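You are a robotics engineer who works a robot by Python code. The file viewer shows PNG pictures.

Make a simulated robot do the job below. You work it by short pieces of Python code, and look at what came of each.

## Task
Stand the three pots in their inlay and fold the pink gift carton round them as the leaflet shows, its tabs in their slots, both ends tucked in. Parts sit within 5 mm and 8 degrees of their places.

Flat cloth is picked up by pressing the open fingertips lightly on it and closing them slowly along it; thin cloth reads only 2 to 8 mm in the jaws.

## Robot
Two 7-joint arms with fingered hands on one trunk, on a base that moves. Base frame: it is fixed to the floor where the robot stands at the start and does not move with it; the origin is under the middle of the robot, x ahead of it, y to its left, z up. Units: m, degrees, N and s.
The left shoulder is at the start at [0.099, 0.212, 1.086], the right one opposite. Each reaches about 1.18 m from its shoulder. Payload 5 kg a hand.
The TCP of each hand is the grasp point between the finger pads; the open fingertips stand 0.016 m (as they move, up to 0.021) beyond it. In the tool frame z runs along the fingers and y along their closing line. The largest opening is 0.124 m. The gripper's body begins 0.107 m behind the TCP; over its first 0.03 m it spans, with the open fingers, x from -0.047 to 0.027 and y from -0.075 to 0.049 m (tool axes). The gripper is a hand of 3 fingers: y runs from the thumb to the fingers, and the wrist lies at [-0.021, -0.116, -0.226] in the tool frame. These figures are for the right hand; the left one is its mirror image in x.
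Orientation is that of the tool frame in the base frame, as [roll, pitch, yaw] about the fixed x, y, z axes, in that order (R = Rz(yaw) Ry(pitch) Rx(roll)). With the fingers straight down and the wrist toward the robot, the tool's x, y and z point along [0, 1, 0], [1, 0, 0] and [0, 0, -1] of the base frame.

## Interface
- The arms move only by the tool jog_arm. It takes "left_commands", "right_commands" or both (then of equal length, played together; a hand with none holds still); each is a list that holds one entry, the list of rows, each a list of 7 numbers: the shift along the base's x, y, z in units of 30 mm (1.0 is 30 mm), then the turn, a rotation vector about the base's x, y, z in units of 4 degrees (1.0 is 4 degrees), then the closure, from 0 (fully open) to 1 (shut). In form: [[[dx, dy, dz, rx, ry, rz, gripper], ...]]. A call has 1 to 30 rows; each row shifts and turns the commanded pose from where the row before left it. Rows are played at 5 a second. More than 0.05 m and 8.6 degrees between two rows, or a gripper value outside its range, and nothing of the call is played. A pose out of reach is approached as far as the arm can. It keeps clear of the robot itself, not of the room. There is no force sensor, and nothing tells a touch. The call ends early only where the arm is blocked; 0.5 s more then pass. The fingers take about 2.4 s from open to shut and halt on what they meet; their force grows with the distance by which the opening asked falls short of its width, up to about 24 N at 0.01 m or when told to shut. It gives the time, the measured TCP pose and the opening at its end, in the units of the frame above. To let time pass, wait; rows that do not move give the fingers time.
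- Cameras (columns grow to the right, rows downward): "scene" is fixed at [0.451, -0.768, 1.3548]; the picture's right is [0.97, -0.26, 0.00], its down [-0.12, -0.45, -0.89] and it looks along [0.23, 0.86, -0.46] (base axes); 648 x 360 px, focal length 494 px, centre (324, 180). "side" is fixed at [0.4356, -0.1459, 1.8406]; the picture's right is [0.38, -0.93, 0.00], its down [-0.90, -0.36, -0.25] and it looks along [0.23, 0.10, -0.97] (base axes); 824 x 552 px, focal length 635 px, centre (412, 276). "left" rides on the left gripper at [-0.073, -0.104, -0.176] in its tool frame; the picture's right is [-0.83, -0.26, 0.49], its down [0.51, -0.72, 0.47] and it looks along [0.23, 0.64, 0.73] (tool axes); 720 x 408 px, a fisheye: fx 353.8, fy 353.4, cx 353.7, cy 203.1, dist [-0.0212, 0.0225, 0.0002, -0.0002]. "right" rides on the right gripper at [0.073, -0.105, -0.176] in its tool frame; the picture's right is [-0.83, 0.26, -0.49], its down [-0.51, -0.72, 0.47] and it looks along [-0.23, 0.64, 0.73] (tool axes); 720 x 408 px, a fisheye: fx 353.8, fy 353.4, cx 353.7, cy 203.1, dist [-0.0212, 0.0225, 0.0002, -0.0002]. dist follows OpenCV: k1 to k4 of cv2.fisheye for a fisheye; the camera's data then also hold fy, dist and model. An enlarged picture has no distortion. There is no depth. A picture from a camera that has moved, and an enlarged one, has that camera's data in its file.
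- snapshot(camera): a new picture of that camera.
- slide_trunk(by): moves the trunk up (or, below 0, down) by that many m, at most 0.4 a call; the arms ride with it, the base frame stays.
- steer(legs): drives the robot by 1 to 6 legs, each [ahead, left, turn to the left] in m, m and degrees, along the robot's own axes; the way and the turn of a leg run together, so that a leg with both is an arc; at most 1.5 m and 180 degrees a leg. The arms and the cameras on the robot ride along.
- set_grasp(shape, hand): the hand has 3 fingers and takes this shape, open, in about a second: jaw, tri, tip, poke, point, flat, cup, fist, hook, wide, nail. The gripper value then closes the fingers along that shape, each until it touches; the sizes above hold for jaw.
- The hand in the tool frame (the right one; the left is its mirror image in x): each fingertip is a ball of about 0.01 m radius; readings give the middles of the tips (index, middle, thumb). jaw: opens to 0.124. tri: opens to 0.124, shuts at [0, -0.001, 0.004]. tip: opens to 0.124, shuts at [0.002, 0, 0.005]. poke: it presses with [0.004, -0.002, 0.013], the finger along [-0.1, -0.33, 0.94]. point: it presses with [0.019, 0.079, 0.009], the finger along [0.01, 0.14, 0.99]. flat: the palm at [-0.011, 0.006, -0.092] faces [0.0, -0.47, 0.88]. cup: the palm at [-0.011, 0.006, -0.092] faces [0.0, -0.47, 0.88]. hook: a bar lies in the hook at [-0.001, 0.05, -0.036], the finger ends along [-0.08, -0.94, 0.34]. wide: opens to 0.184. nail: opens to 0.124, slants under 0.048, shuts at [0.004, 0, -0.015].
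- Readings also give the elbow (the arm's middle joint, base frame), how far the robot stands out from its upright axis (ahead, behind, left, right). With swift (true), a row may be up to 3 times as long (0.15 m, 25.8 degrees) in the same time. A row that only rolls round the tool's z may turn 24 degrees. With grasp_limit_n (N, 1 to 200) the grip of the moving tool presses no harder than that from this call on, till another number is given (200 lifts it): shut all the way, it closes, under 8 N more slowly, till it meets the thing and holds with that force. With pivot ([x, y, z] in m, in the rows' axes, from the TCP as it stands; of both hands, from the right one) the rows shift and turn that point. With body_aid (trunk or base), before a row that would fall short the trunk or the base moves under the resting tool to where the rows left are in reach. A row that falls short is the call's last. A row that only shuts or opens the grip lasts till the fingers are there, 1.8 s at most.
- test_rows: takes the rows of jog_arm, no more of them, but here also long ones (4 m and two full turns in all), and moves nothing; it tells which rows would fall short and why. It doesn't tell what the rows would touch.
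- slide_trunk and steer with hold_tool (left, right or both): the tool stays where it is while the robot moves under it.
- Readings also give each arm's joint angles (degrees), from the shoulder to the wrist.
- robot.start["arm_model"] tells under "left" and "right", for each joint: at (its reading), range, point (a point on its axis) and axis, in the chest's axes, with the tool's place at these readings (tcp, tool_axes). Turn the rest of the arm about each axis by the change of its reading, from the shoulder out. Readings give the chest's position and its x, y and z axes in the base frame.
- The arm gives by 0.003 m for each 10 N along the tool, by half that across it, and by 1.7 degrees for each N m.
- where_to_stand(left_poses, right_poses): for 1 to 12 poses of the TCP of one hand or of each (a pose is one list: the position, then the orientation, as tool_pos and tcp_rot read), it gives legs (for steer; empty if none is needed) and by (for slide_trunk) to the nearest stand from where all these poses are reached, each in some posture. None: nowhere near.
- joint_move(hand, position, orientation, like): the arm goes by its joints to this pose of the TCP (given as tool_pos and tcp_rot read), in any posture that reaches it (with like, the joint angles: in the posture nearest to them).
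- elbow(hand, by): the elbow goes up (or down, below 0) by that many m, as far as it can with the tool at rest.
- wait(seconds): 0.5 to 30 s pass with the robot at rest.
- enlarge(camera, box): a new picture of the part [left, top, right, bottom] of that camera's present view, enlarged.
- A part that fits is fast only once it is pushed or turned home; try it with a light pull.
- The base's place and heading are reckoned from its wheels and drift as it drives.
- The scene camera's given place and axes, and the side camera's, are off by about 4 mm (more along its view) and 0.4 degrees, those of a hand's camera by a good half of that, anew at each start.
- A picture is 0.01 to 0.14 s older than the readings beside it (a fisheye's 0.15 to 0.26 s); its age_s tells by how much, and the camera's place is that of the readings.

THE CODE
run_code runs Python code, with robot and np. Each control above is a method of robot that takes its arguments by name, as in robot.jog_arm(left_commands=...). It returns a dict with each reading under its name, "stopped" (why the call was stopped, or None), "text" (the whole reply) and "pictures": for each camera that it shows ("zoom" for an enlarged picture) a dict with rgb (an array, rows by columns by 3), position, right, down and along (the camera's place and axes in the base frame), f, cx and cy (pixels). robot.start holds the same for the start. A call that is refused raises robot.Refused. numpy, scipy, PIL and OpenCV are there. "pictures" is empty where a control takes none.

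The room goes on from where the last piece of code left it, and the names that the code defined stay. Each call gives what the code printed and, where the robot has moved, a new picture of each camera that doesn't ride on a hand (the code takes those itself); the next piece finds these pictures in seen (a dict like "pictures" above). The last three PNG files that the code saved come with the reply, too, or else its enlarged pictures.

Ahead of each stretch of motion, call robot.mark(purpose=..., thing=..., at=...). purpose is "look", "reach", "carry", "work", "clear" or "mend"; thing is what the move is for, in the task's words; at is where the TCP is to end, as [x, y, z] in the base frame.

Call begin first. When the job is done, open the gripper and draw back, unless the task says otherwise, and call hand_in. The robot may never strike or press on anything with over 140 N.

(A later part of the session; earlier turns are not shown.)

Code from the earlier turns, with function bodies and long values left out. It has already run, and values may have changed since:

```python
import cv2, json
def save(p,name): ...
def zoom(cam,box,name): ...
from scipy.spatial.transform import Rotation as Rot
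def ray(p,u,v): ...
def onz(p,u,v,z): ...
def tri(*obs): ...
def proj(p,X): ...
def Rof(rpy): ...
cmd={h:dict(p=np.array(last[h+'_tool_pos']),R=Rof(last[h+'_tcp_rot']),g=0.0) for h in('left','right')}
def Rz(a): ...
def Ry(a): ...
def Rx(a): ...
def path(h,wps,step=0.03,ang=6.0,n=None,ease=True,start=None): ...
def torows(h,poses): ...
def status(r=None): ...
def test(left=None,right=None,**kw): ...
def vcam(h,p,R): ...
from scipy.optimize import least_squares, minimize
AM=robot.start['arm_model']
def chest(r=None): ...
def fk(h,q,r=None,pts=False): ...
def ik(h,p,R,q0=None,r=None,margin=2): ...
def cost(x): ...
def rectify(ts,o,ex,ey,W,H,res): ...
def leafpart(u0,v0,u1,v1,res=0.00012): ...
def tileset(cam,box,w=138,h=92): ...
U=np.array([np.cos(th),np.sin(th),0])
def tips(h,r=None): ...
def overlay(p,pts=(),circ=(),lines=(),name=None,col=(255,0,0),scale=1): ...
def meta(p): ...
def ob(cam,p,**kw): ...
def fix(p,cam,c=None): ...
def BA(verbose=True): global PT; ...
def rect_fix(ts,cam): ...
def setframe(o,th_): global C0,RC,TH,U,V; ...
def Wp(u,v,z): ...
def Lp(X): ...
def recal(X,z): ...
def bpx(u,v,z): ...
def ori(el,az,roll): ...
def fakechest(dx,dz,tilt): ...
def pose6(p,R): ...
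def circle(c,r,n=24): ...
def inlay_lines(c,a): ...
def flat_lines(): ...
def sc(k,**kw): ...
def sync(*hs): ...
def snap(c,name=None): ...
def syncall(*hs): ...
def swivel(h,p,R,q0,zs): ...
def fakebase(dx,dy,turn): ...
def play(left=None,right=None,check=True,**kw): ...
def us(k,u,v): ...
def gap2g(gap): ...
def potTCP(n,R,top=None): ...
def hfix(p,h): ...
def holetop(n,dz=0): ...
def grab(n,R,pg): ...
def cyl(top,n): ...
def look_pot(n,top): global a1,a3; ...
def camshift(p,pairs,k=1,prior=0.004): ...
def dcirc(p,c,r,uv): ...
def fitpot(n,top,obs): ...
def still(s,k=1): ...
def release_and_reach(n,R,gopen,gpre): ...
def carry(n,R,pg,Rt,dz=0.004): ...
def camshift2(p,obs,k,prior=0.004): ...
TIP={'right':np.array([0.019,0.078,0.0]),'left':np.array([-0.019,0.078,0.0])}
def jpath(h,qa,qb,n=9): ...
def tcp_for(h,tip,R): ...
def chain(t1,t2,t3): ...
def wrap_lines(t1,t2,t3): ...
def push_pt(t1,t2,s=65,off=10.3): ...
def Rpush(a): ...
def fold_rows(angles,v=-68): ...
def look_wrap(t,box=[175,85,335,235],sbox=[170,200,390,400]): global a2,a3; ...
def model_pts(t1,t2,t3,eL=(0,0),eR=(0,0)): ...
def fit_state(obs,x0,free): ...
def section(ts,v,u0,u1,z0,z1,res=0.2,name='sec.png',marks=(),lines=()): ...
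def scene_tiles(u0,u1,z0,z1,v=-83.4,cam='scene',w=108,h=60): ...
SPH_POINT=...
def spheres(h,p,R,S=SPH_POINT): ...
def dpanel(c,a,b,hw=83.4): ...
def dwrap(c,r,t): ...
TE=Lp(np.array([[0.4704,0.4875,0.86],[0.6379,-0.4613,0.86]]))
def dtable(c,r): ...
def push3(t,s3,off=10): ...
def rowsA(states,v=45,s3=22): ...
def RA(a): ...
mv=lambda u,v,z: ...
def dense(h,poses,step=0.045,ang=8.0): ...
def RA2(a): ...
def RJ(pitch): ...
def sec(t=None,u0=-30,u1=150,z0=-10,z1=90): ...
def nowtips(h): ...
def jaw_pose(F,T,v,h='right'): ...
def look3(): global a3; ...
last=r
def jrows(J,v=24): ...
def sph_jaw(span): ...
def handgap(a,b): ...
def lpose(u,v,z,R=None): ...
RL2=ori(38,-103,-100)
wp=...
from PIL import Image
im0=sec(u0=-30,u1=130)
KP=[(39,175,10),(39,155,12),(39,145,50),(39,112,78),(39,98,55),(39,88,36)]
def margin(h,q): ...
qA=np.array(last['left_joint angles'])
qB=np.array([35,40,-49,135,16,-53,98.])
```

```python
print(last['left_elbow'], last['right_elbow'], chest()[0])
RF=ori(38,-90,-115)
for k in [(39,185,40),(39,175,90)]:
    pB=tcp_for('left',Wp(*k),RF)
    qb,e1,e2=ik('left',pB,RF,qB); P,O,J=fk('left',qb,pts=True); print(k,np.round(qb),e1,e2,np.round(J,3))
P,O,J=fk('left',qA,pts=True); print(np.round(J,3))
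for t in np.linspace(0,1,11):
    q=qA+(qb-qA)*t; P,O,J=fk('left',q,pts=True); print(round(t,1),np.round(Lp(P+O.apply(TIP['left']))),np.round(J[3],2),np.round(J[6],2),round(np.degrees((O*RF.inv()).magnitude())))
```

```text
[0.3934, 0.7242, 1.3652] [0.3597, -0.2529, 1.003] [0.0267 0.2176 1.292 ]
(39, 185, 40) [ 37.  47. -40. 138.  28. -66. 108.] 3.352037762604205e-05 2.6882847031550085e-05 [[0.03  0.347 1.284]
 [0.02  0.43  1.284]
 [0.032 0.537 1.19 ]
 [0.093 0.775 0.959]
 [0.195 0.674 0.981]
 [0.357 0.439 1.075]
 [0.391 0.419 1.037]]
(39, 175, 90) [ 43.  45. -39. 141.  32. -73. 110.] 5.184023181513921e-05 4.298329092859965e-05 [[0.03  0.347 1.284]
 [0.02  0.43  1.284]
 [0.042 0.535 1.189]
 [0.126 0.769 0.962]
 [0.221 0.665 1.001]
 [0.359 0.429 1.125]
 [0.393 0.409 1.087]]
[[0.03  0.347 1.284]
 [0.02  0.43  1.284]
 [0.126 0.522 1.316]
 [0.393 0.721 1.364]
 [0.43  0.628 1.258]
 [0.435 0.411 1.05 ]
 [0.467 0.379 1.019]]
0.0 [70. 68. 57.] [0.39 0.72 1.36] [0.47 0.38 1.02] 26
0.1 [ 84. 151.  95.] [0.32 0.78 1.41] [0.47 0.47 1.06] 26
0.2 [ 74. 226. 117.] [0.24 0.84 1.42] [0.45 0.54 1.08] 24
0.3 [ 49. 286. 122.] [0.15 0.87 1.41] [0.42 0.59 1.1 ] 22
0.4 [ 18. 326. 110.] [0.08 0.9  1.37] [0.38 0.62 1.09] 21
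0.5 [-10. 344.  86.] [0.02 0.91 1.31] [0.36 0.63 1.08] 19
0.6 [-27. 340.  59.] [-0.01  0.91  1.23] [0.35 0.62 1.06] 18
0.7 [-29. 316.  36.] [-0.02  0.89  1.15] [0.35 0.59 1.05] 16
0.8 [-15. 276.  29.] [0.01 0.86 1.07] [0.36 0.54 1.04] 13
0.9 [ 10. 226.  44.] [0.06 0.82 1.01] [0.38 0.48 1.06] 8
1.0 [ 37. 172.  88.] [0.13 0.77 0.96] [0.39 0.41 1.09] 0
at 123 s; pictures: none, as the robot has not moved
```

```python
def nullpath(h,p,R,q0,sgn,n=60,step=6):
    q,e1,e2=ik(h,p,R,q0); out=[q]; prev=None
    def res(x):
        P,O=fk(h,x); return np.r_[(P-p)*1000,np.degrees((O*R.inv()).as_rotvec())*3]
    for i in range(n):
        Jm=np.array([(res(q+0.01*np.eye(7)[k])-res(q))/0.01 for k in range(7)]).T
        nv=np.linalg.svd(Jm)[2][-1]
        if prev is None: nv*=sgn*np.sign(nv[1])
        elif nv@prev<0: nv=-nv
        prev=nv; q1=q+step*nv
        s=least_squares(lambda x:np.r_[res(x),(x-q1)*0.01],q1); q=s.x; out.append(q)
    return out,(e1,e2)
for k,R in [((39,180,70),ori(35,-100,-105))]:
    p=tcp_for('left',Wp(*k),R)
    out,e=nullpath('left',p,R,qA,-1,n=60); print(e)
    for q in out[::3]: print(np.round(q),np.round(fk('left',q,pts=True)[2][3],2),round(margin('left',q)))
```

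```text
(np.float64(3.85240835652175e-05), np.float64(9.176587894992468e-06))
[-47. 131.  29. 135. 158.  30.   9.] [0.29 0.81 1.37] 6
[-52. 126.  36. 135. 166.  28.  -3.] [0.27 0.84 1.34] -2
[-58. 122.  43. 135. 175.  27. -15.] [0.25 0.85 1.3 ] -11
[-64. 119.  52. 135. 183.  27. -26.] [0.23 0.86 1.27] -19
[-72. 116.  61. 135. 191.  28. -37.] [0.21 0.87 1.24] -27
[-82. 115.  71. 135. 197.  29. -46.] [0.19 0.87 1.22] -33
[-91. 114.  82. 135. 203.  30. -54.] [0.17 0.87 1.19] -39
[-101.  114.   94.  135.  208.   32.  -62.] [0.16 0.87 1.16] -44
[-112.  114.  106.  135.  213.   35.  -69.] [0.14 0.87 1.13] -49
[-122.  116.  117.  135.  217.   38.  -76.] [0.12 0.86 1.1 ] -56
[-132.  119.  129.  135.  221.   41.  -83.] [0.1  0.85 1.06] -66
[-141.  124.  140.  135.  224.   46.  -91.] [0.08 0.82 1.02] -75
[-149.  131.  151.  135.  226.   52.  -99.] [0.06 0.79 0.97] -83
[-155.  139.  160.  135.  228.   60. -108.] [0.03 0.74 0.91] -89
[-158.  150.  167.  135.  228.   68. -116.] [0.02 0.67 0.87] -92
[-160.  161.  174.  135.  226.   77. -125.] [0.01 0.58 0.83] -94
[-161.  172.  180.  135.  224.   86. -134.] [0.02 0.5  0.81] -95
[-160.  183.  186.  135.  220.   94. -143.] [0.03 0.41 0.81] -94
[-159.  194.  192.  135.  215.  101. -152.] [0.05 0.32 0.82] -93
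[-156.  204.  198.  135.  209.  107. -162.] [0.09 0.25 0.84] -90
[-152.  214.  205.  135.  202.  112. -172.] [0.12 0.19 0.88] -86
at 123 s; pictures: none, as the robot has not moved
```

```python
print(TE)
def jcheck(h,qa,qb,n=11,S=SPH_POINT):
    Pa=fk(h,qa)[0];Pb=fk(h,qb)[0]; d=Pb-Pa; dv=0; zl=9e9; sink=0
    for t in np.linspace(0,1,n):
        q=np.array(qa)*(1-t)+np.array(qb)*t; P,O,J=fk(h,q,pts=True); s=np.clip((P-Pa)@d/(d@d+1e-9),0,1)
        c,r_=spheres(h,P,O,S); dv=max(dv,np.linalg.norm(P-Pa-s*d)); zl=min(zl,(c[:,2]-r_).min()); sink=max(sink,min(Pa[2],Pb[2])-P[2])
    return round(dv,3),round(zl),round(sink,3)
for ka in [(55,120,100),(50,150,110),(45,180,110)]:
  for kb in [(39,175,80),(39,185,100),(50,175,110)]:
    pa=tcp_for('left',Wp(*ka),RL2); qa,e1,e2=ik('left',pa,RL2,qA)
    pb=tcp_for('left',Wp(*kb),RF); qb,e3,e4=ik('left',pb,RF,qB)
    print(ka,kb,np.round(qa),np.round(qb),round(e1+e2+e3+e4,1),jcheck('left',qa,qb))
```

```text
[[ -39.1093  358.2412   -1.7788]
 [ -37.8775 -605.2297   -1.7788]]
(55, 120, 100) (39, 175, 80) [-44. 139.  32. 133. 160.  30.   8.] [ 42.  45. -40. 141.  31. -72. 109.] 0.0 (np.float64(0.19), 27, np.float64(0.036))
(55, 120, 100) (39, 185, 100) [-44. 139.  32. 133. 160.  30.   8.] [ 48.  50. -44. 142.  34. -71. 114.] 0.5 (np.float64(0.177), 46, np.float64(0.019))
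(55, 120, 100) (50, 175, 110) [-44. 139.  32. 133. 160.  30.   8.] [ 46.  45. -39. 141.  34. -75. 110.] 0.0 (np.float64(0.188), 51, np.float64(0.015))
(50, 150, 110) (39, 175, 80) [-41. 135.  29. 134. 158.  27.   7.] [ 42.  45. -40. 141.  31. -72. 109.] 0.0 (np.float64(0.185), 29, np.float64(0.034))
(50, 150, 110) (39, 185, 100) [-41. 135.  29. 134. 158.  27.   7.] [ 48.  50. -44. 142.  34. -71. 114.] 0.5 (np.float64(0.174), 48, np.float64(0.027))
(50, 150, 110) (50, 175, 110) [-41. 135.  29. 134. 158.  27.   7.] [ 46.  45. -39. 141.  34. -75. 110.] 0.0 (np.float64(0.182), 53, np.float64(0.023))
(45, 180, 110) (39, 175, 80) [-39. 130.  26. 135. 156.  24.   6.] [ 42.  45. -40. 141.  31. -72. 109.] 0.0 (np.float64(0.158), 28, np.float64(0.035))
(45, 180, 110) (39, 185, 100) [-39. 130.  26. 135. 156.  24.   6.] [ 48.  50. -44. 142.  34. -71. 114.] 0.5 (np.float64(0.156), 47, np.float64(0.028))
(45, 180, 110) (50, 175, 110) [-39. 130.  26. 135. 156.  24.   6.] [ 46.  45. -39. 141.  34. -75. 110.] 0.0 (np.float64(0.153), 52, np.float64(0.024))
at 123 s; pictures: none, as the robot has not moved
```

```python
e=lpose(50,150,110,RL2)
robot.mark(purpose='reach',thing="yellow end flap of the gift carton",at=[float(x) for x in tcp_for('left',Wp(50,175,110),RF)])
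play(left=still(path('left',[lpose(71,71,68,RL2),lpose(62,105,95,RL2),e],step=0.025)))
im3=sec(u0=-30,u1=130)
a=zoom('right',[130,120,400,340],'zr.png')
```

```text
left [0.5096, 0.3015, 0.9662] [-167.9, 50.7, 103.7] gap 0.0 err mm [-2.4 -0.7  0. ] deg [ 0.3 -0.2  0.1] q [-41.4, 135.1, 28.8, 134.7, 158.4, 27.8, 6.5]
right [0.6066, 0.1707, 0.8891] [-171.0, -0.1, 100.3] gap 0.0839 err mm [ 0.1 -0.5 -0.8] deg [0.1 0.2 0.4] q [61.9, 41.1, -50.6, 122.9, 34.9, -93.4, 55.2]
t 124.7 stopped None
at 125 s; pictures: scene, side, sec.png, zr.png
```

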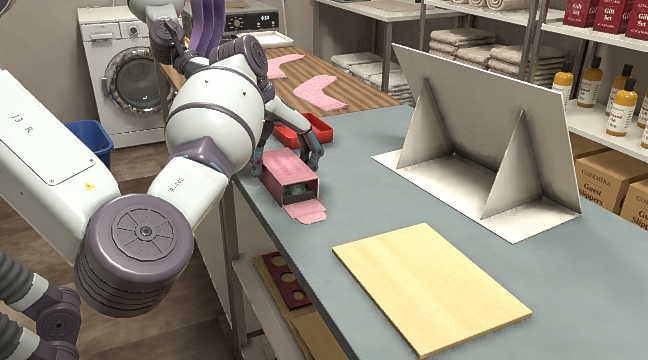

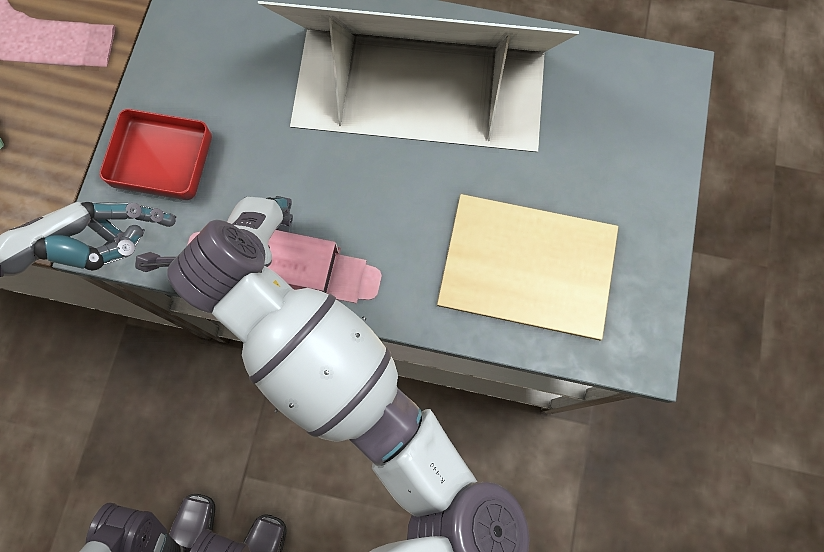

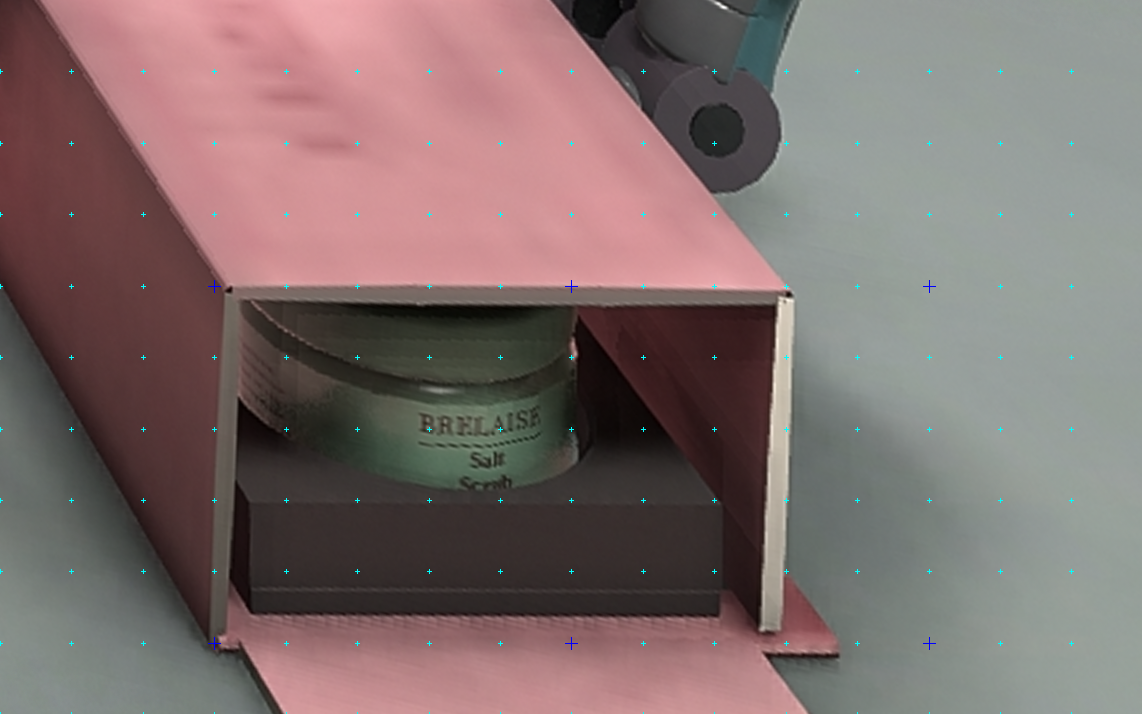

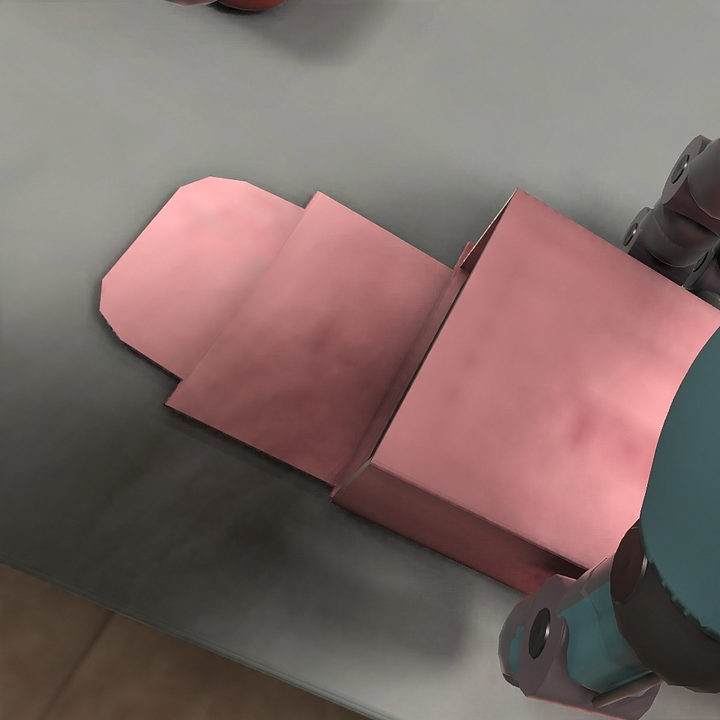

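```python
pb=tcp_for('left',Wp(48,175,100),RF); qb,e3,e4=ik('left',pb,RF,qB); print(np.round(qb),jcheck('left',last['left_joint angles'],qb))
eul=[float(x) for x in RF.as_euler('xyz',degrees=True)]; print(eul, Rof(eul).as_matrix()-RF.as_matrix())
r=robot.joint_move(hand='left',position=[float(x) for x in pb],orientation=eul,like=[float(x) for x in qb])
last=r; cmd['left']=dict(p=pb,R=RF,g=0); print(r['text']); status()
```

```text
[ 44.  45. -39. 141.  33. -74. 110.] (np.float64(0.182), 46, np.float64(0.031))
[-151.58986059075028, 45.57606054005275, 138.12278550072705] [[ 0. -0.  0.]
 [-0.  0.  0.]
 [ 0.  0.  0.]]
t: 131.2
left_tool_pos: [0.5096, 0.2963, 0.9732]
left_tcp_rot: [-151.9, 45.4, 137.9]
left_finger_gap: 0.0
left_shape: point
left_fingertips: [[-0.0195, 0.0778, 0.0005], [0.0137, -0.0087, -0.069], [-0.0233, 0.0374, -0.0334]]
left_joint angles: [59.5, 53.9, -56.8, 140.8, 32.6, -66.9, 122.0]
left_elbow: [0.1753, 0.8212, 1.0503]
right_tool_pos: [0.606, 0.1707, 0.891]
right_tcp_rot: [-171.1, -0.1, 100.3]
right_finger_gap: 0.0839
right_shape: jaw
right_fingertips: [[0.0096, 0.0512, 0.0046], [-0.0155, 0.0516, 0.0047], [-0.0003, -0.0532, 0.0049]]
right_joint angles: [62.1, 41.2, -50.7, 123.0, 35.0, -93.5, 55.3]
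right_elbow: [0.3607, -0.2533, 1.0045]
trunk travel left (down, up): [-0.475, 0.088]
robot x, y, heading: [-0.0126, 0.2126, 7.0]
stands out: [0.708, 0.26, 0.669, 0.598]
chest position: [0.0278, 0.2171, 1.2937]
chest axes: [[0.9148, 0.1079, -0.3892], [-0.1172, 0.9931, 0.0], [0.3865, 0.0456, 0.9212]]
left [0.5096, 0.2963, 0.9732] [-151.9, 45.4, 137.9] gap 0.0 err mm [-0.2  0.5  0.5] deg [ 0.3 -0.  -0. ] q [59.5, 53.9, -56.8, 140.8, 32.6, -66.9, 122.0]
right [0.606, 0.1707, 0.891] [-171.1, -0.1, 100.3] gap 0.0839 err mm [-0.5 -0.5  1.1] deg [0.1 0.1 0.4] q [62.1, 41.2, -50.7, 123.0, 35.0, -93.5, 55.3]
t 131.2 stopped None
at 131 s; pictures: scene, side
```

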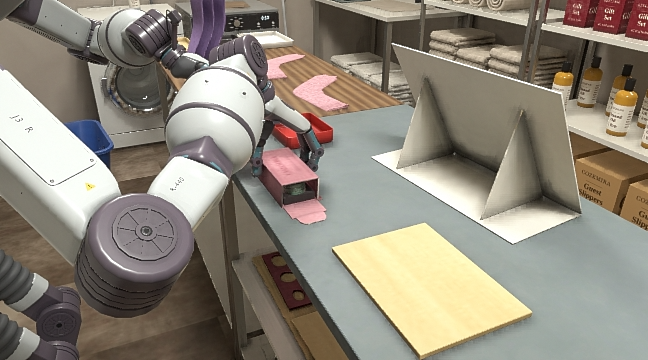

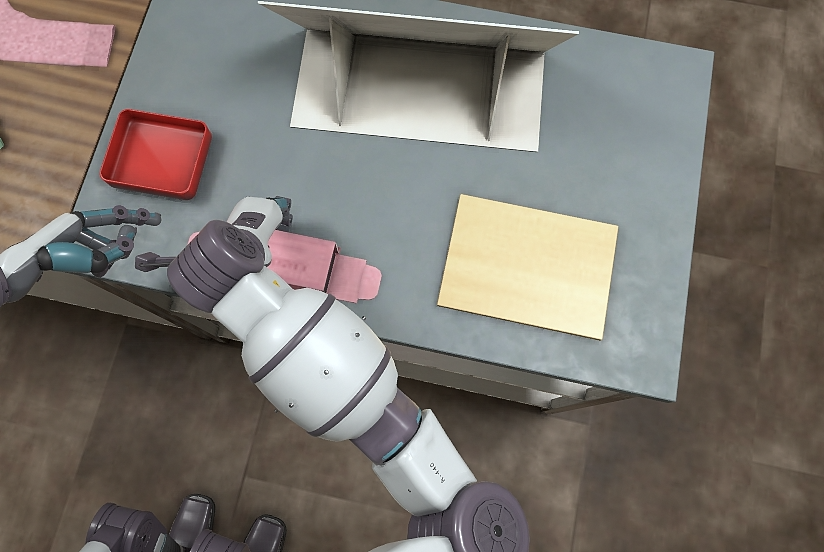

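```python
aL=zoom('left',[200,30,520,300],'zl.png'); overlay(fix(aL,'left'),lines=flat_lines()[:1]+flat_lines()[4:6]+wrap_lines(92.3,88.3,92),circ=[(tips('left')[0],0.009)],name='zl.png',scale=1.3)
aS=zoom('side',[100,170,240,300],'z2.png'); overlay(fix(aS,'side'),lines=flat_lines()[4:6],circ=[(tips('left')[0],0.009)],name='z2.png',scale=1.3)
aR=zoom('right',[60,60,400,340],'zr.png'); overlay(fix(aR,'right'),lines=flat_lines()[:1]+flat_lines()[4:6]+wrap_lines(92.3,88.3,92),circ=[(tips('left')[0],0.009)],name='zr.png',scale=1.3)
```

```text
at 131 s; pictures: zl.png, z2.png, zr.png
```

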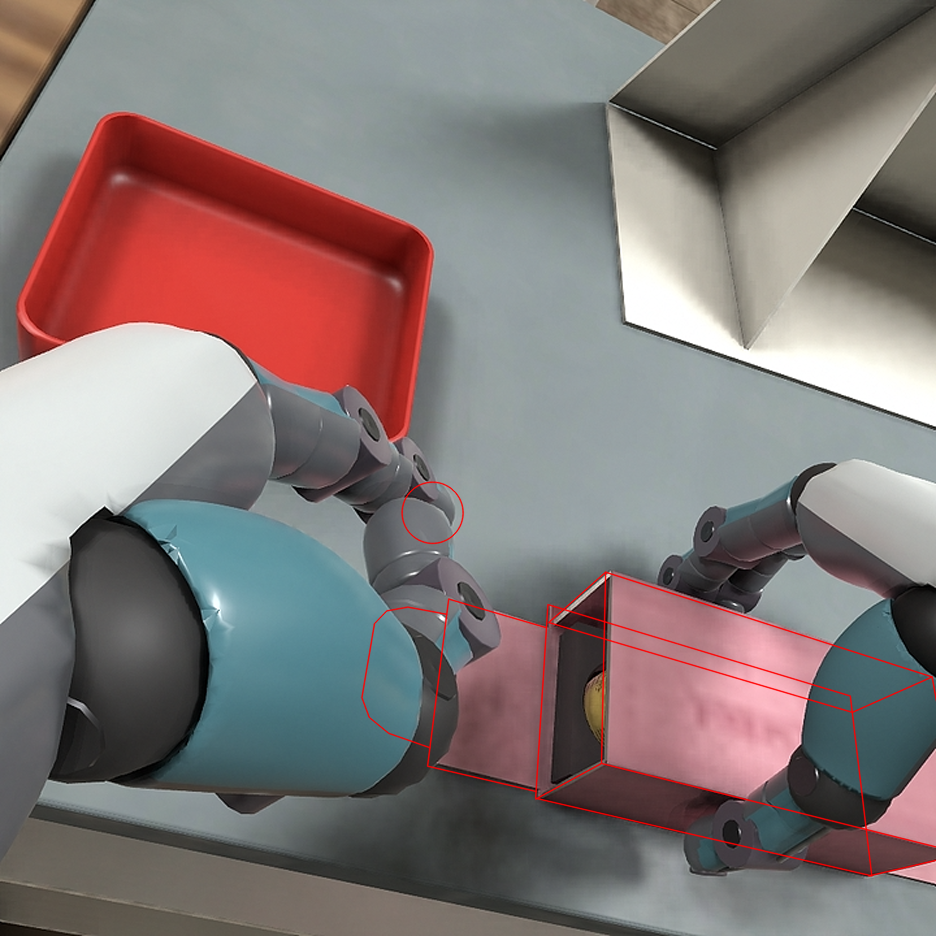

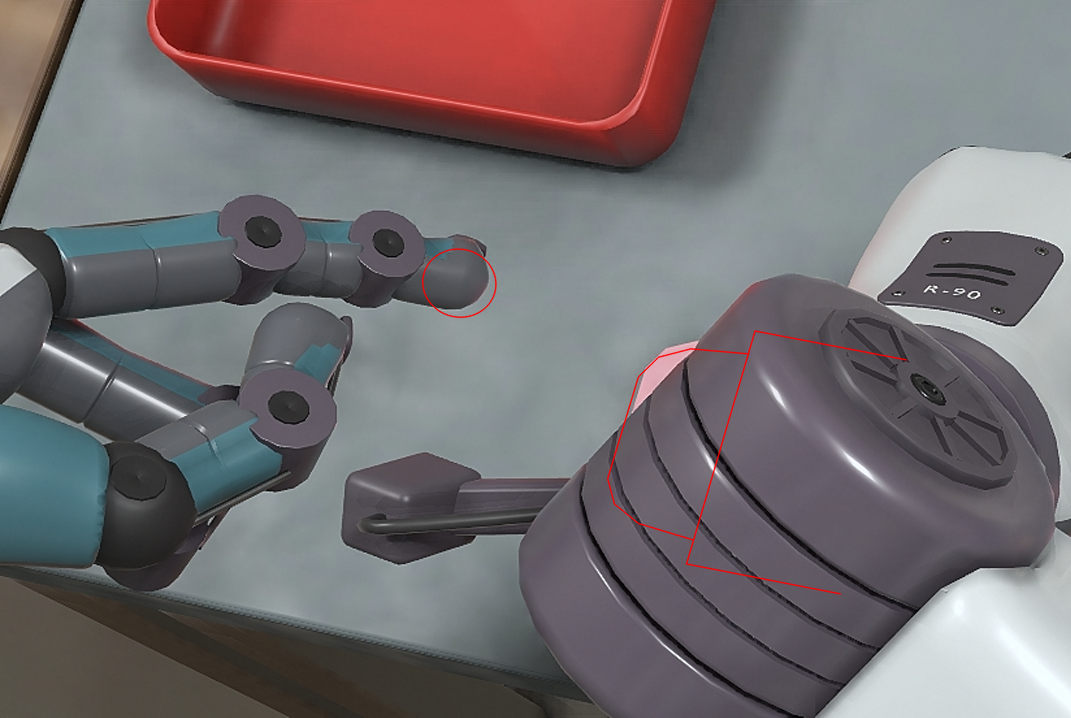

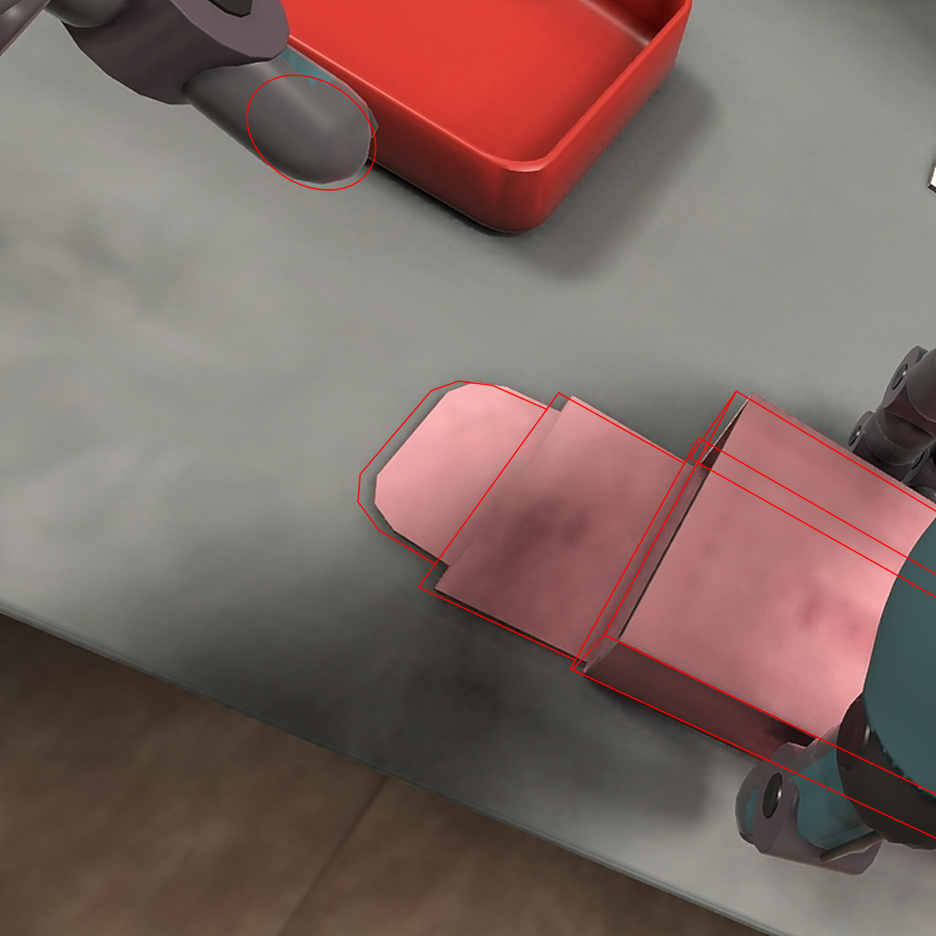

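```python
def lp(u,v,z,R=None): return lpose(u,v,z,R or RF)
print(cmd['right']['g'], Lp(tips('right')))
s=[jaw_pose((93,20),(-15,32),22),jaw_pose((94,31),(-15,34),22),jaw_pose((94,41),(-14,36),22)]
g=s[1][2]; s=[(p,R,g) for p,R,_ in s]; print(g)
sr=path('right',s,n=6); sl=path('left',[lp(41,180,45),lp(39,176,12)],n=6)
print(min(handgap(spheres('left',a[0],a[1]),spheres('right',b[0],b[1],sph_jaw(108)))[0] for a,b in zip(sl,sr)))
c,r_=spheres('left',sl[-1][0],sl[-1][1]); print(dtable(c,r_).round())
robot.mark(purpose='reach',thing="gift carton (hold the sleeve) and its yellow end flap",at=[float(x) for x in sl[-1][0]])
play(left=sl,right=sr)
p,R,_=sr[-1]
play(right=[(p,R,1.0)],grasp_limit_n=7)
print(Lp(tips('left')),Lp(tips('right')))
im=sec(u0=-30,u1=130)
aR=zoom('right',[60,60,400,340],'zr.png'); overlay(fix(aR,'right'),lines=flat_lines()[:1]+flat_lines()[4:6]+wrap_lines(92.3,88.3,92),circ=[(tips('left')[0],0.008)],name='zr.png',scale=1.3)
```

```text
0.3193255730458336 [[ 88.0525  30.1293  16.5722]
 [ 88.1334   5.0268  16.3677]
 [-15.2478  21.4309  32.4103]]
0.2936643026643433
81.4
[  4.  12.  32.  53.  67.  39.  44.  66.  82.  13.  33.  32.  45.  55.  77. 114. 159. 204.]
left [0.5015, 0.2947, 0.8844] [-151.9, 45.4, 137.9] gap 0.0 err mm [ 0.7 -0.4 -0.3] deg [ 0.3 -0.  -0. ] q [51.4, 53.8, -60.6, 135.8, 22.2, -58.6, 121.9]
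right [0.6084, 0.1713, 0.9043] [176.2, 0.2, 101.1] gap 0.0865 err mm [1.2 0.3 1.5] deg [-0.2 -0.2  0.1] q [58.4, 44.2, -51.4, 129.3, 22.7, -86.9, 57.7]
t 132.8 stopped None
left [0.5012, 0.2944, 0.8845] [-151.7, 45.4, 138.0] gap 0.0 err mm [ 0.4 -0.7 -0.2] deg [ 0.2  0.1 -0. ] q [51.3, 53.7, -60.6, 135.8, 22.2, -58.7, 122.0]
right [0.6083, 0.1711, 0.904] [176.3, 0.2, 101.1] gap 0.0757 err mm [1.1 0.1 1.2] deg [-0.2 -0.1  0.1] q [58.4, 44.2, -51.4, 129.3, 22.8, -87.0, 57.7]
t 134.0 stopped None
[[ 37.5033 171.4489  10.1984]
 [-54.8468 222.1488  58.3204]
 [  2.5341 185.4365  47.3105]] [[87.7706 30.1492 40.6449]
 [87.4003  5.2442 39.5021]
 [-9.0861 21.0323 35.6139]]
at 134 s; pictures: scene, side, sec.png, zr.png
```

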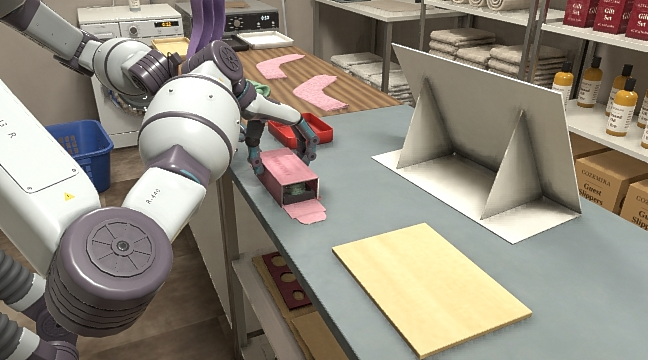

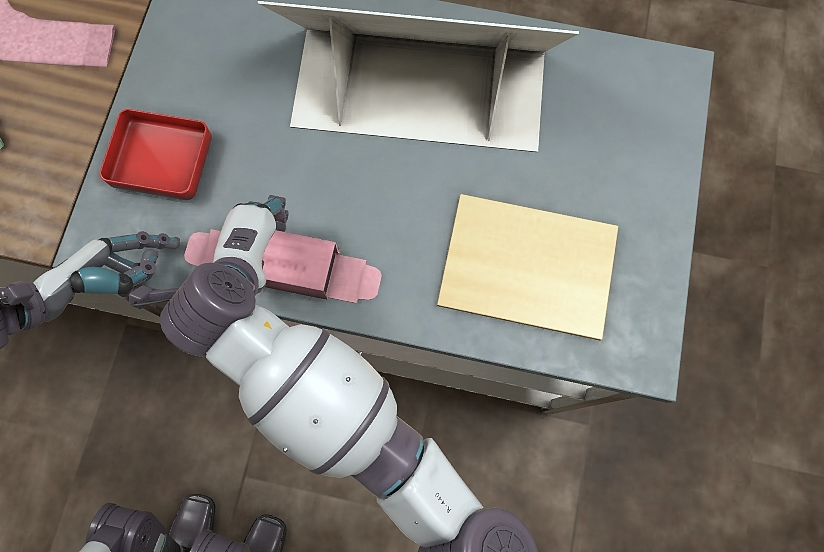

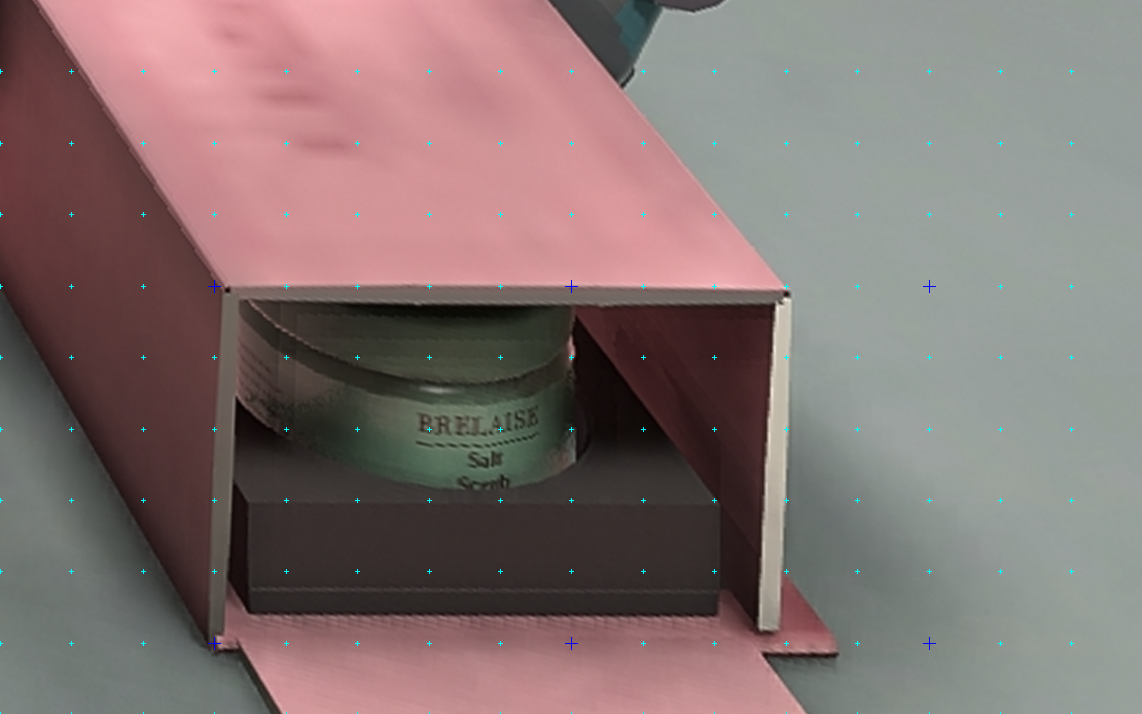

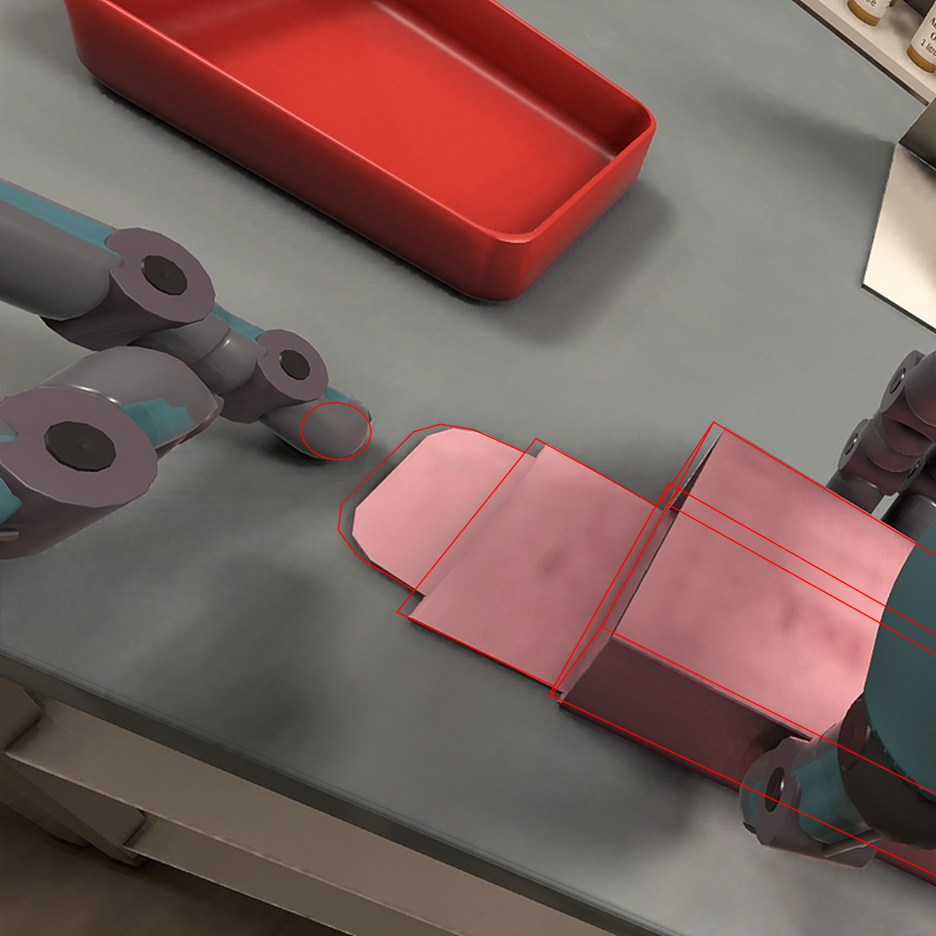

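```python
aR=zoom('right',[150,140,330,300],'zr.png'); print(aR['rgb'].shape,aR['f'],Lp(aR['position']))
Image.fromarray(cv2.resize(aR['rgb'],None,fx=1.6,fy=1.6,interpolation=cv2.INTER_CUBIC)).save('zr.png')
aS=zoom('side',[140,200,250,290],'z2.png'); overlay(fix(aS,'side'),lines=flat_lines()[4:6],circ=[(tips('left')[0],0.008),(Wp(39,176,12),0.002)],name='z2.png',scale=1.3)
aL=zoom('left',[260,100,440,260],'zl.png'); overlay(fix(aL,'left'),lines=flat_lines()[:1]+flat_lines()[4:6]+wrap_lines(92.3,88.3,92),circ=[(tips('left')[0],0.008)],name='zl.png',scale=1.3)
```

```text
(720, 720, 3) 1187.6 [-75.8794  93.7399 211.3212]
at 134 s; pictures: zr.png, z2.png, zl.png
```

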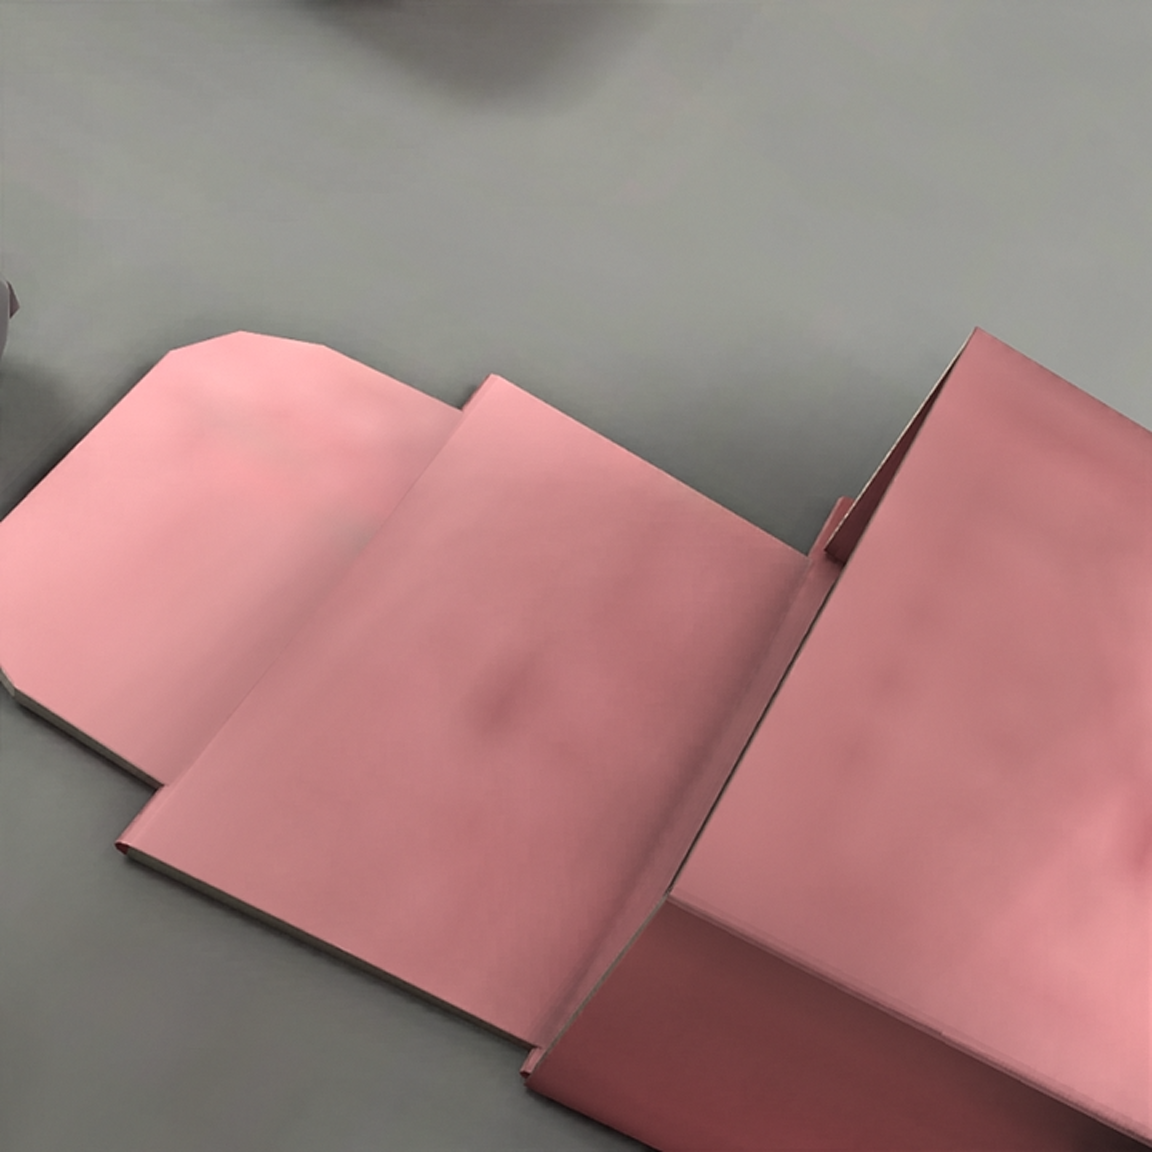

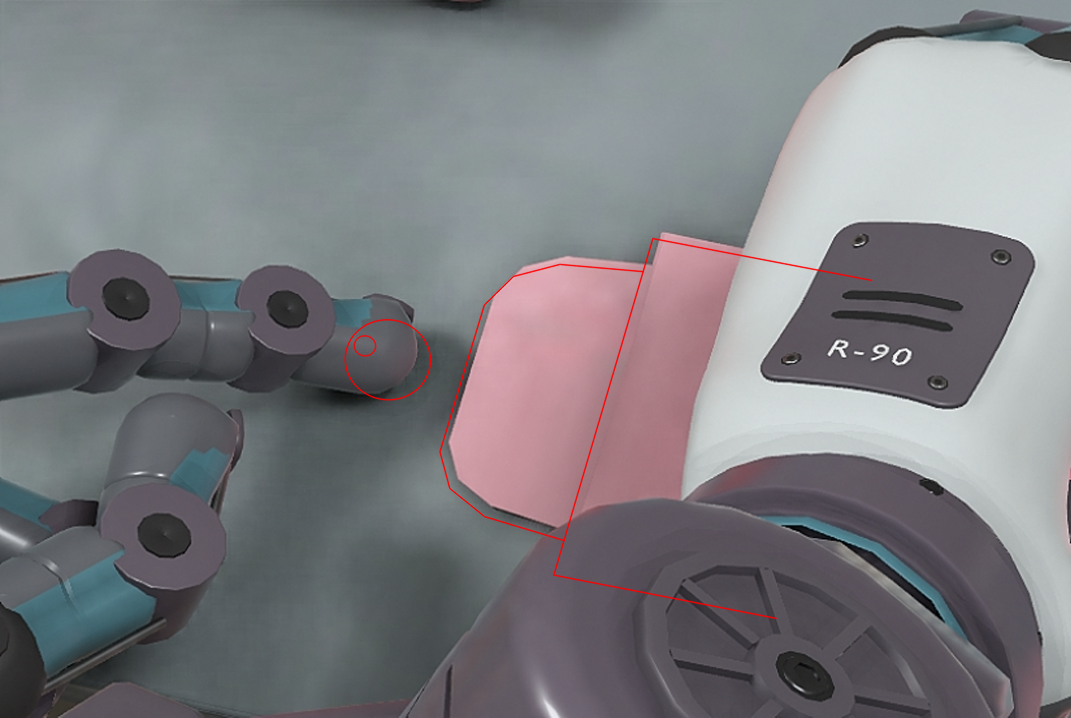

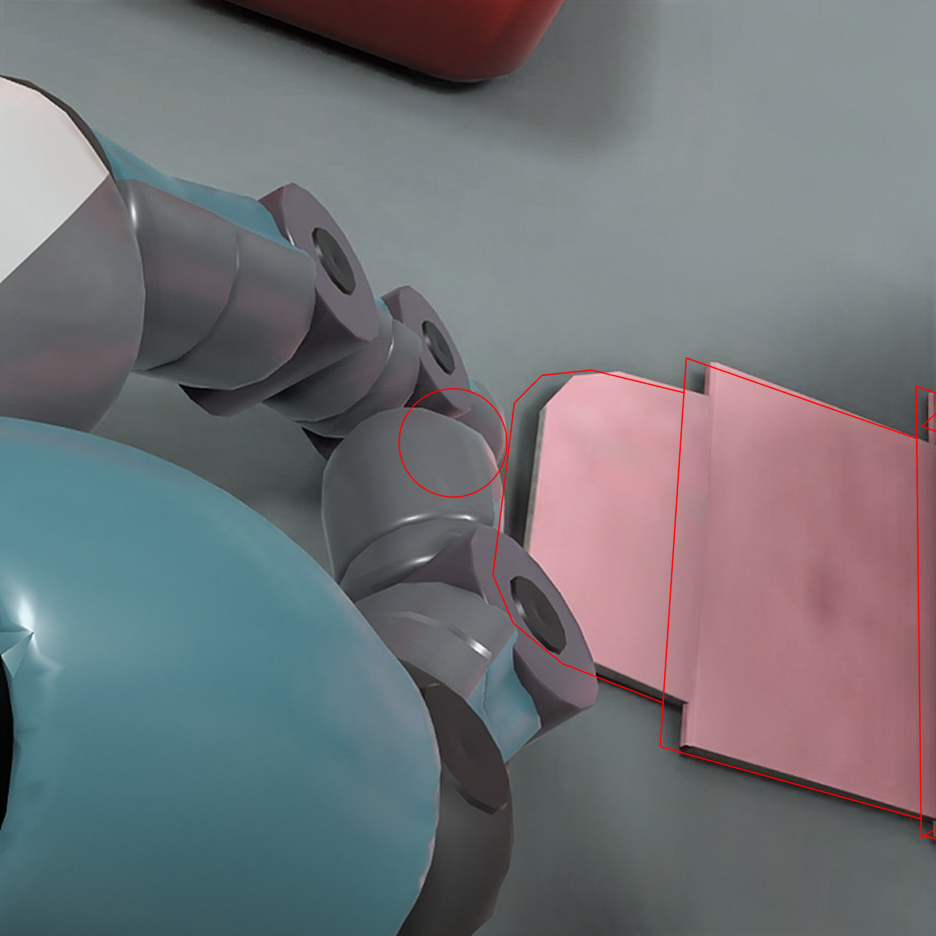

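```python
pR_=fix(aR,'right'); pS_=fix(aS,'side'); pL_=fix(aL,'left')
zt=C0[2]+0.00125
DR=dict(ff=(493,375),fn=(124,840),rf=(807,557),rn=(538,1046),trf=(462,411),trn=(162,787),t1=(325,345),t2=(241,331),t3=(171,351),t4=(14,685),far=(840,497),c1=(528,1072))
for k,uv in DR.items(): print(k,Lp(onz(pR_,*us(1.6,*uv),zt)).round(1))
print('C3',Lp(onz(pR_,*us(1.6,976,328),C0[2]+0.0498)).round(1),'C2',Lp(onz(pR_,*us(1.6,672,891),C0[2]+0.0503)).round(1))
print('side')
for k,uv in dict(ff=(662,233),trf=(652,264),t1=(569,256),t2=(521,269),t3=(491,298),t4=(448,441),t5=(459,478),t6=(492,507)).items(): print(k,Lp(onz(pS_,*us(1.3,*uv),zt)).round(1))
print('left')
for k,uv in dict(ff=(713,362),fn=(684,744),trf=(707,393),trn=(686,702),t1=(622,372),t2=(574,376),t3=(545,405),rf=(929,441),rn=(934,818)).items(): print(k,Lp(onz(pL_,*us(1.3,*uv),zt)).round(1))
aS2=zoom('side',[300,230,400,320],'z2.png'); overlay(fix(aS2,'side'),lines=flat_lines()[6:8]+wrap_lines(92.3,88.3,92),name='z2.png',scale=1.3)
```

```text
ff [ 74.9 125.8   1.2]
fn [  3.2 126.4   1.2]
rf [73.9 80.5  1.2]
rn [ 2.2 80.6  1.2]
trf [ 67.8 126.    1.2]
trn [  9.7 126.6   1.2]
t1 [ 66.7 143.3   1.2]
t2 [ 62.7 151.4   1.2]
t3 [ 55.7 155.5   1.2]
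t4 [ 12.5 144.1   1.2]
far [85.1 80.5  1.2]
c1 [-0.7 80.2  1.2]
C3 [79.1 79.2 49.8] C2 [ 0.9 79.9 50.3]
side
ff [ 76.3 128.4   1.2]
trf [ 69.5 128.6   1.2]
t1 [ 67.9 145.6   1.2]
t2 [ 63.3 154.3   1.2]
t3 [ 56.2 158.6   1.2]
t4 [ 25.4 158.5   1.2]
t5 [ 18.4 154.2   1.2]
t6 [ 13.8 146.    1.2]
left
ff [ 76.  124.8   1.2]
fn [  4.2 126.    1.2]
trf [ 69.2 125.6   1.2]
trn [ 11.2 126.1   1.2]
t1 [ 67.5 141.5   1.2]
t2 [ 63.5 149.9   1.2]
t3 [ 56.1 154.3   1.2]
rf [75.2 81.3  1.2]
rn [ 3.4 81.5  1.2]
at 134 s; pictures: z2.png
```

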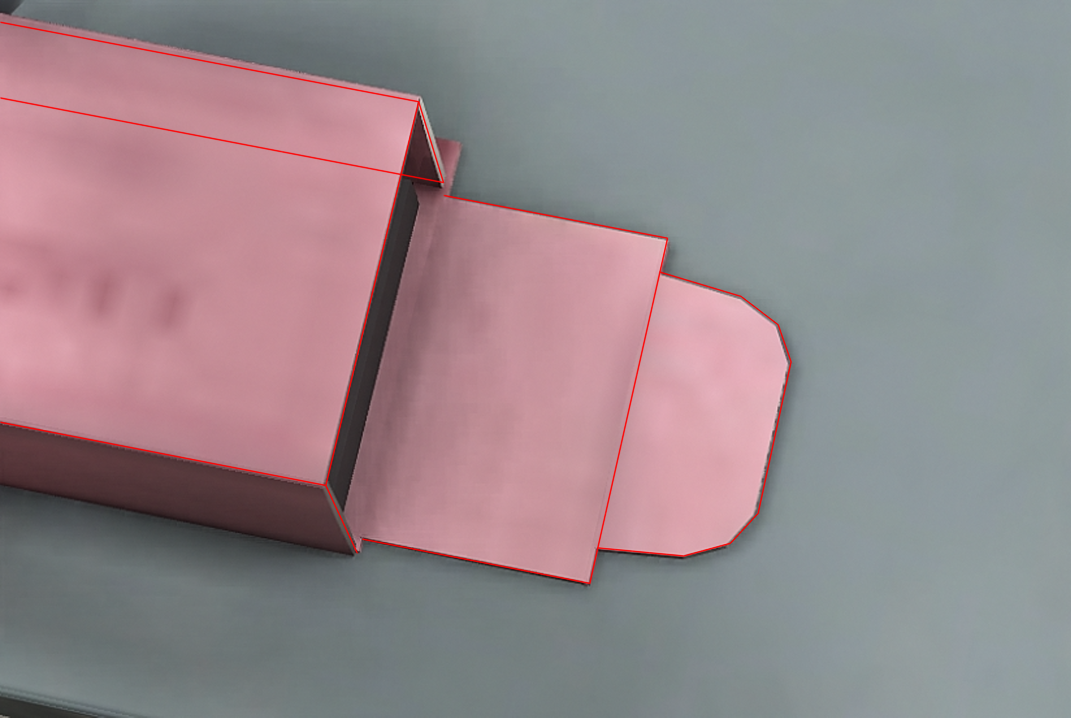

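```python
LE,LT,HV=45.5,30.5,84.0
def flap_pts(th_,ph,s=1,hv=None):
    "named points of an end flap (on its inner face) and of the sleeve's end"
    hv=hv or HV; a=np.radians(th_); b=np.radians(th_+ph); d=lambda x:np.array([np.cos(x),np.sin(x)]); n=lambda x:np.array([-np.sin(x),np.cos(x)])
    H=np.array([hv,0]); P=H+LE*d(a); T=lambda l,o=0:P+l*d(b)+o*n(b)
    M=dict(ff=(74.9,*P),fn=(2.7,*P),rf=(74.9,*H),rn=(2.7,*H),trf=(67.8,*P),trn=(9.8,*P),c1=(0,hv,0),far=(86.3,hv+1,1.25),C2=(1.9,hv,50.3),C3=(80.9,hv,49.8))
    for o,sf in((1.25,''),(-1.25,'o')):
        for k,u,l in(('t1',66.3,18.2),('t2',62,26.4),('t3',54.6,30.5),('t4',23,30.5),('t5',15.6,26.4),('t6',11.3,18.2)): M[k+sf]=(u,*T(l,o))
    return {k:np.array([v[0],s*v[1],v[2]]) for k,v in M.items()}
def pnp(p,k,D,M,w=(0.15,60)):
    def cam(x):
        q=dict(p); q['position']=np.array(p['position'])+mv(*x[:3]); Rr=Rot.from_rotvec(x[3:6])
        for n_ in('right','down','along'): q[n_]=Rr.apply(p[n_])
        return q
    f=lambda x:np.r_[np.concatenate([proj(cam(x),Wp(*M[n_]))[0]-us(k,*uv) for n_,uv in D.items()]),x[:3]*w[0],x[3:]*w[1]]
    s=least_squares(f,np.zeros(6),loss='soft_l1'); print('pnp',s.x[:3].round(1),np.degrees(s.x[3:]).round(2),'res',np.abs(s.fun).max().round(1)); return s.x
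M=flap_pts(0,0); 
for k in('ff','fn','trf','trn','rf','rn'): M[k]=M[k]+[0,0.8,1.0]
D=dict(ff=(493,375),fn=(121,842),rf=(807,557),rn=(538,1046),trf=(462,411),trn=(162,787),t1=(325,345),t2=(241,331),t3=(171,351),t6=(14,685),far=(840,497),c1=(526,1076),C3=(976,328),C2=(672,891))
XR=pnp(pR_,1.6,D,M,w=(0.3,150))
def camx(p,x):
    q=dict(p); q['position']=np.array(p['position'])+mv(*x[:3]); Rr=Rot.from_rotvec(x[3:6])
    for n_ in('right','down','along'): q[n_]=Rr.apply(p[n_])
    return q
hold0=dict(cmd['right']); rd0=np.array(last['right_tool_pos'])
def tilt(h,h0,deg,vp):
    c=Wp(39,vp,-1.25); Rr=Rot.from_rotvec(U*np.radians(deg)); return (c+Rr.apply(h0['p']-c),Rr*h0['R'],1.0)
robot.mark(purpose='work',thing="tip the gift carton to raise its yellow end flap",at=[float(x) for x in tilt('right',hold0,5,-83.4)[0]])
play(right=still([tilt('right',hold0,a,-83.4) for a in(1.2,3,4.5,5)]))
im=sec(u0=-30,u1=130)
aR=zoom('right',[90,110,340,310],'zr.png')
aL=zoom('left',[260,100,500,300],'zl.png')
```

```text
pnp [0.7 5.6 1.9] [-0.82  0.12  0.65] res 4.1
left [0.5014, 0.2944, 0.8845] [-151.7, 45.4, 138.0] gap 0.0 err mm [ 0.6 -0.7 -0.2] deg [ 0.2  0.1 -0. ] q [51.3, 53.7, -60.6, 135.8, 22.2, -58.7, 122.0]
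right [0.6081, 0.1669, 0.9115] [176.3, -5.2, 101.2] gap 0.0755 err mm [ 0.2 -0.1 -0.3] deg [ 0.2 -0.1  0.2] q [56.5, 46.5, -48.1, 129.8, 26.7, -82.3, 58.9]
t 135.8 stopped None
at 136 s; pictures: scene, side, sec.png, zr.png, zl.png
```

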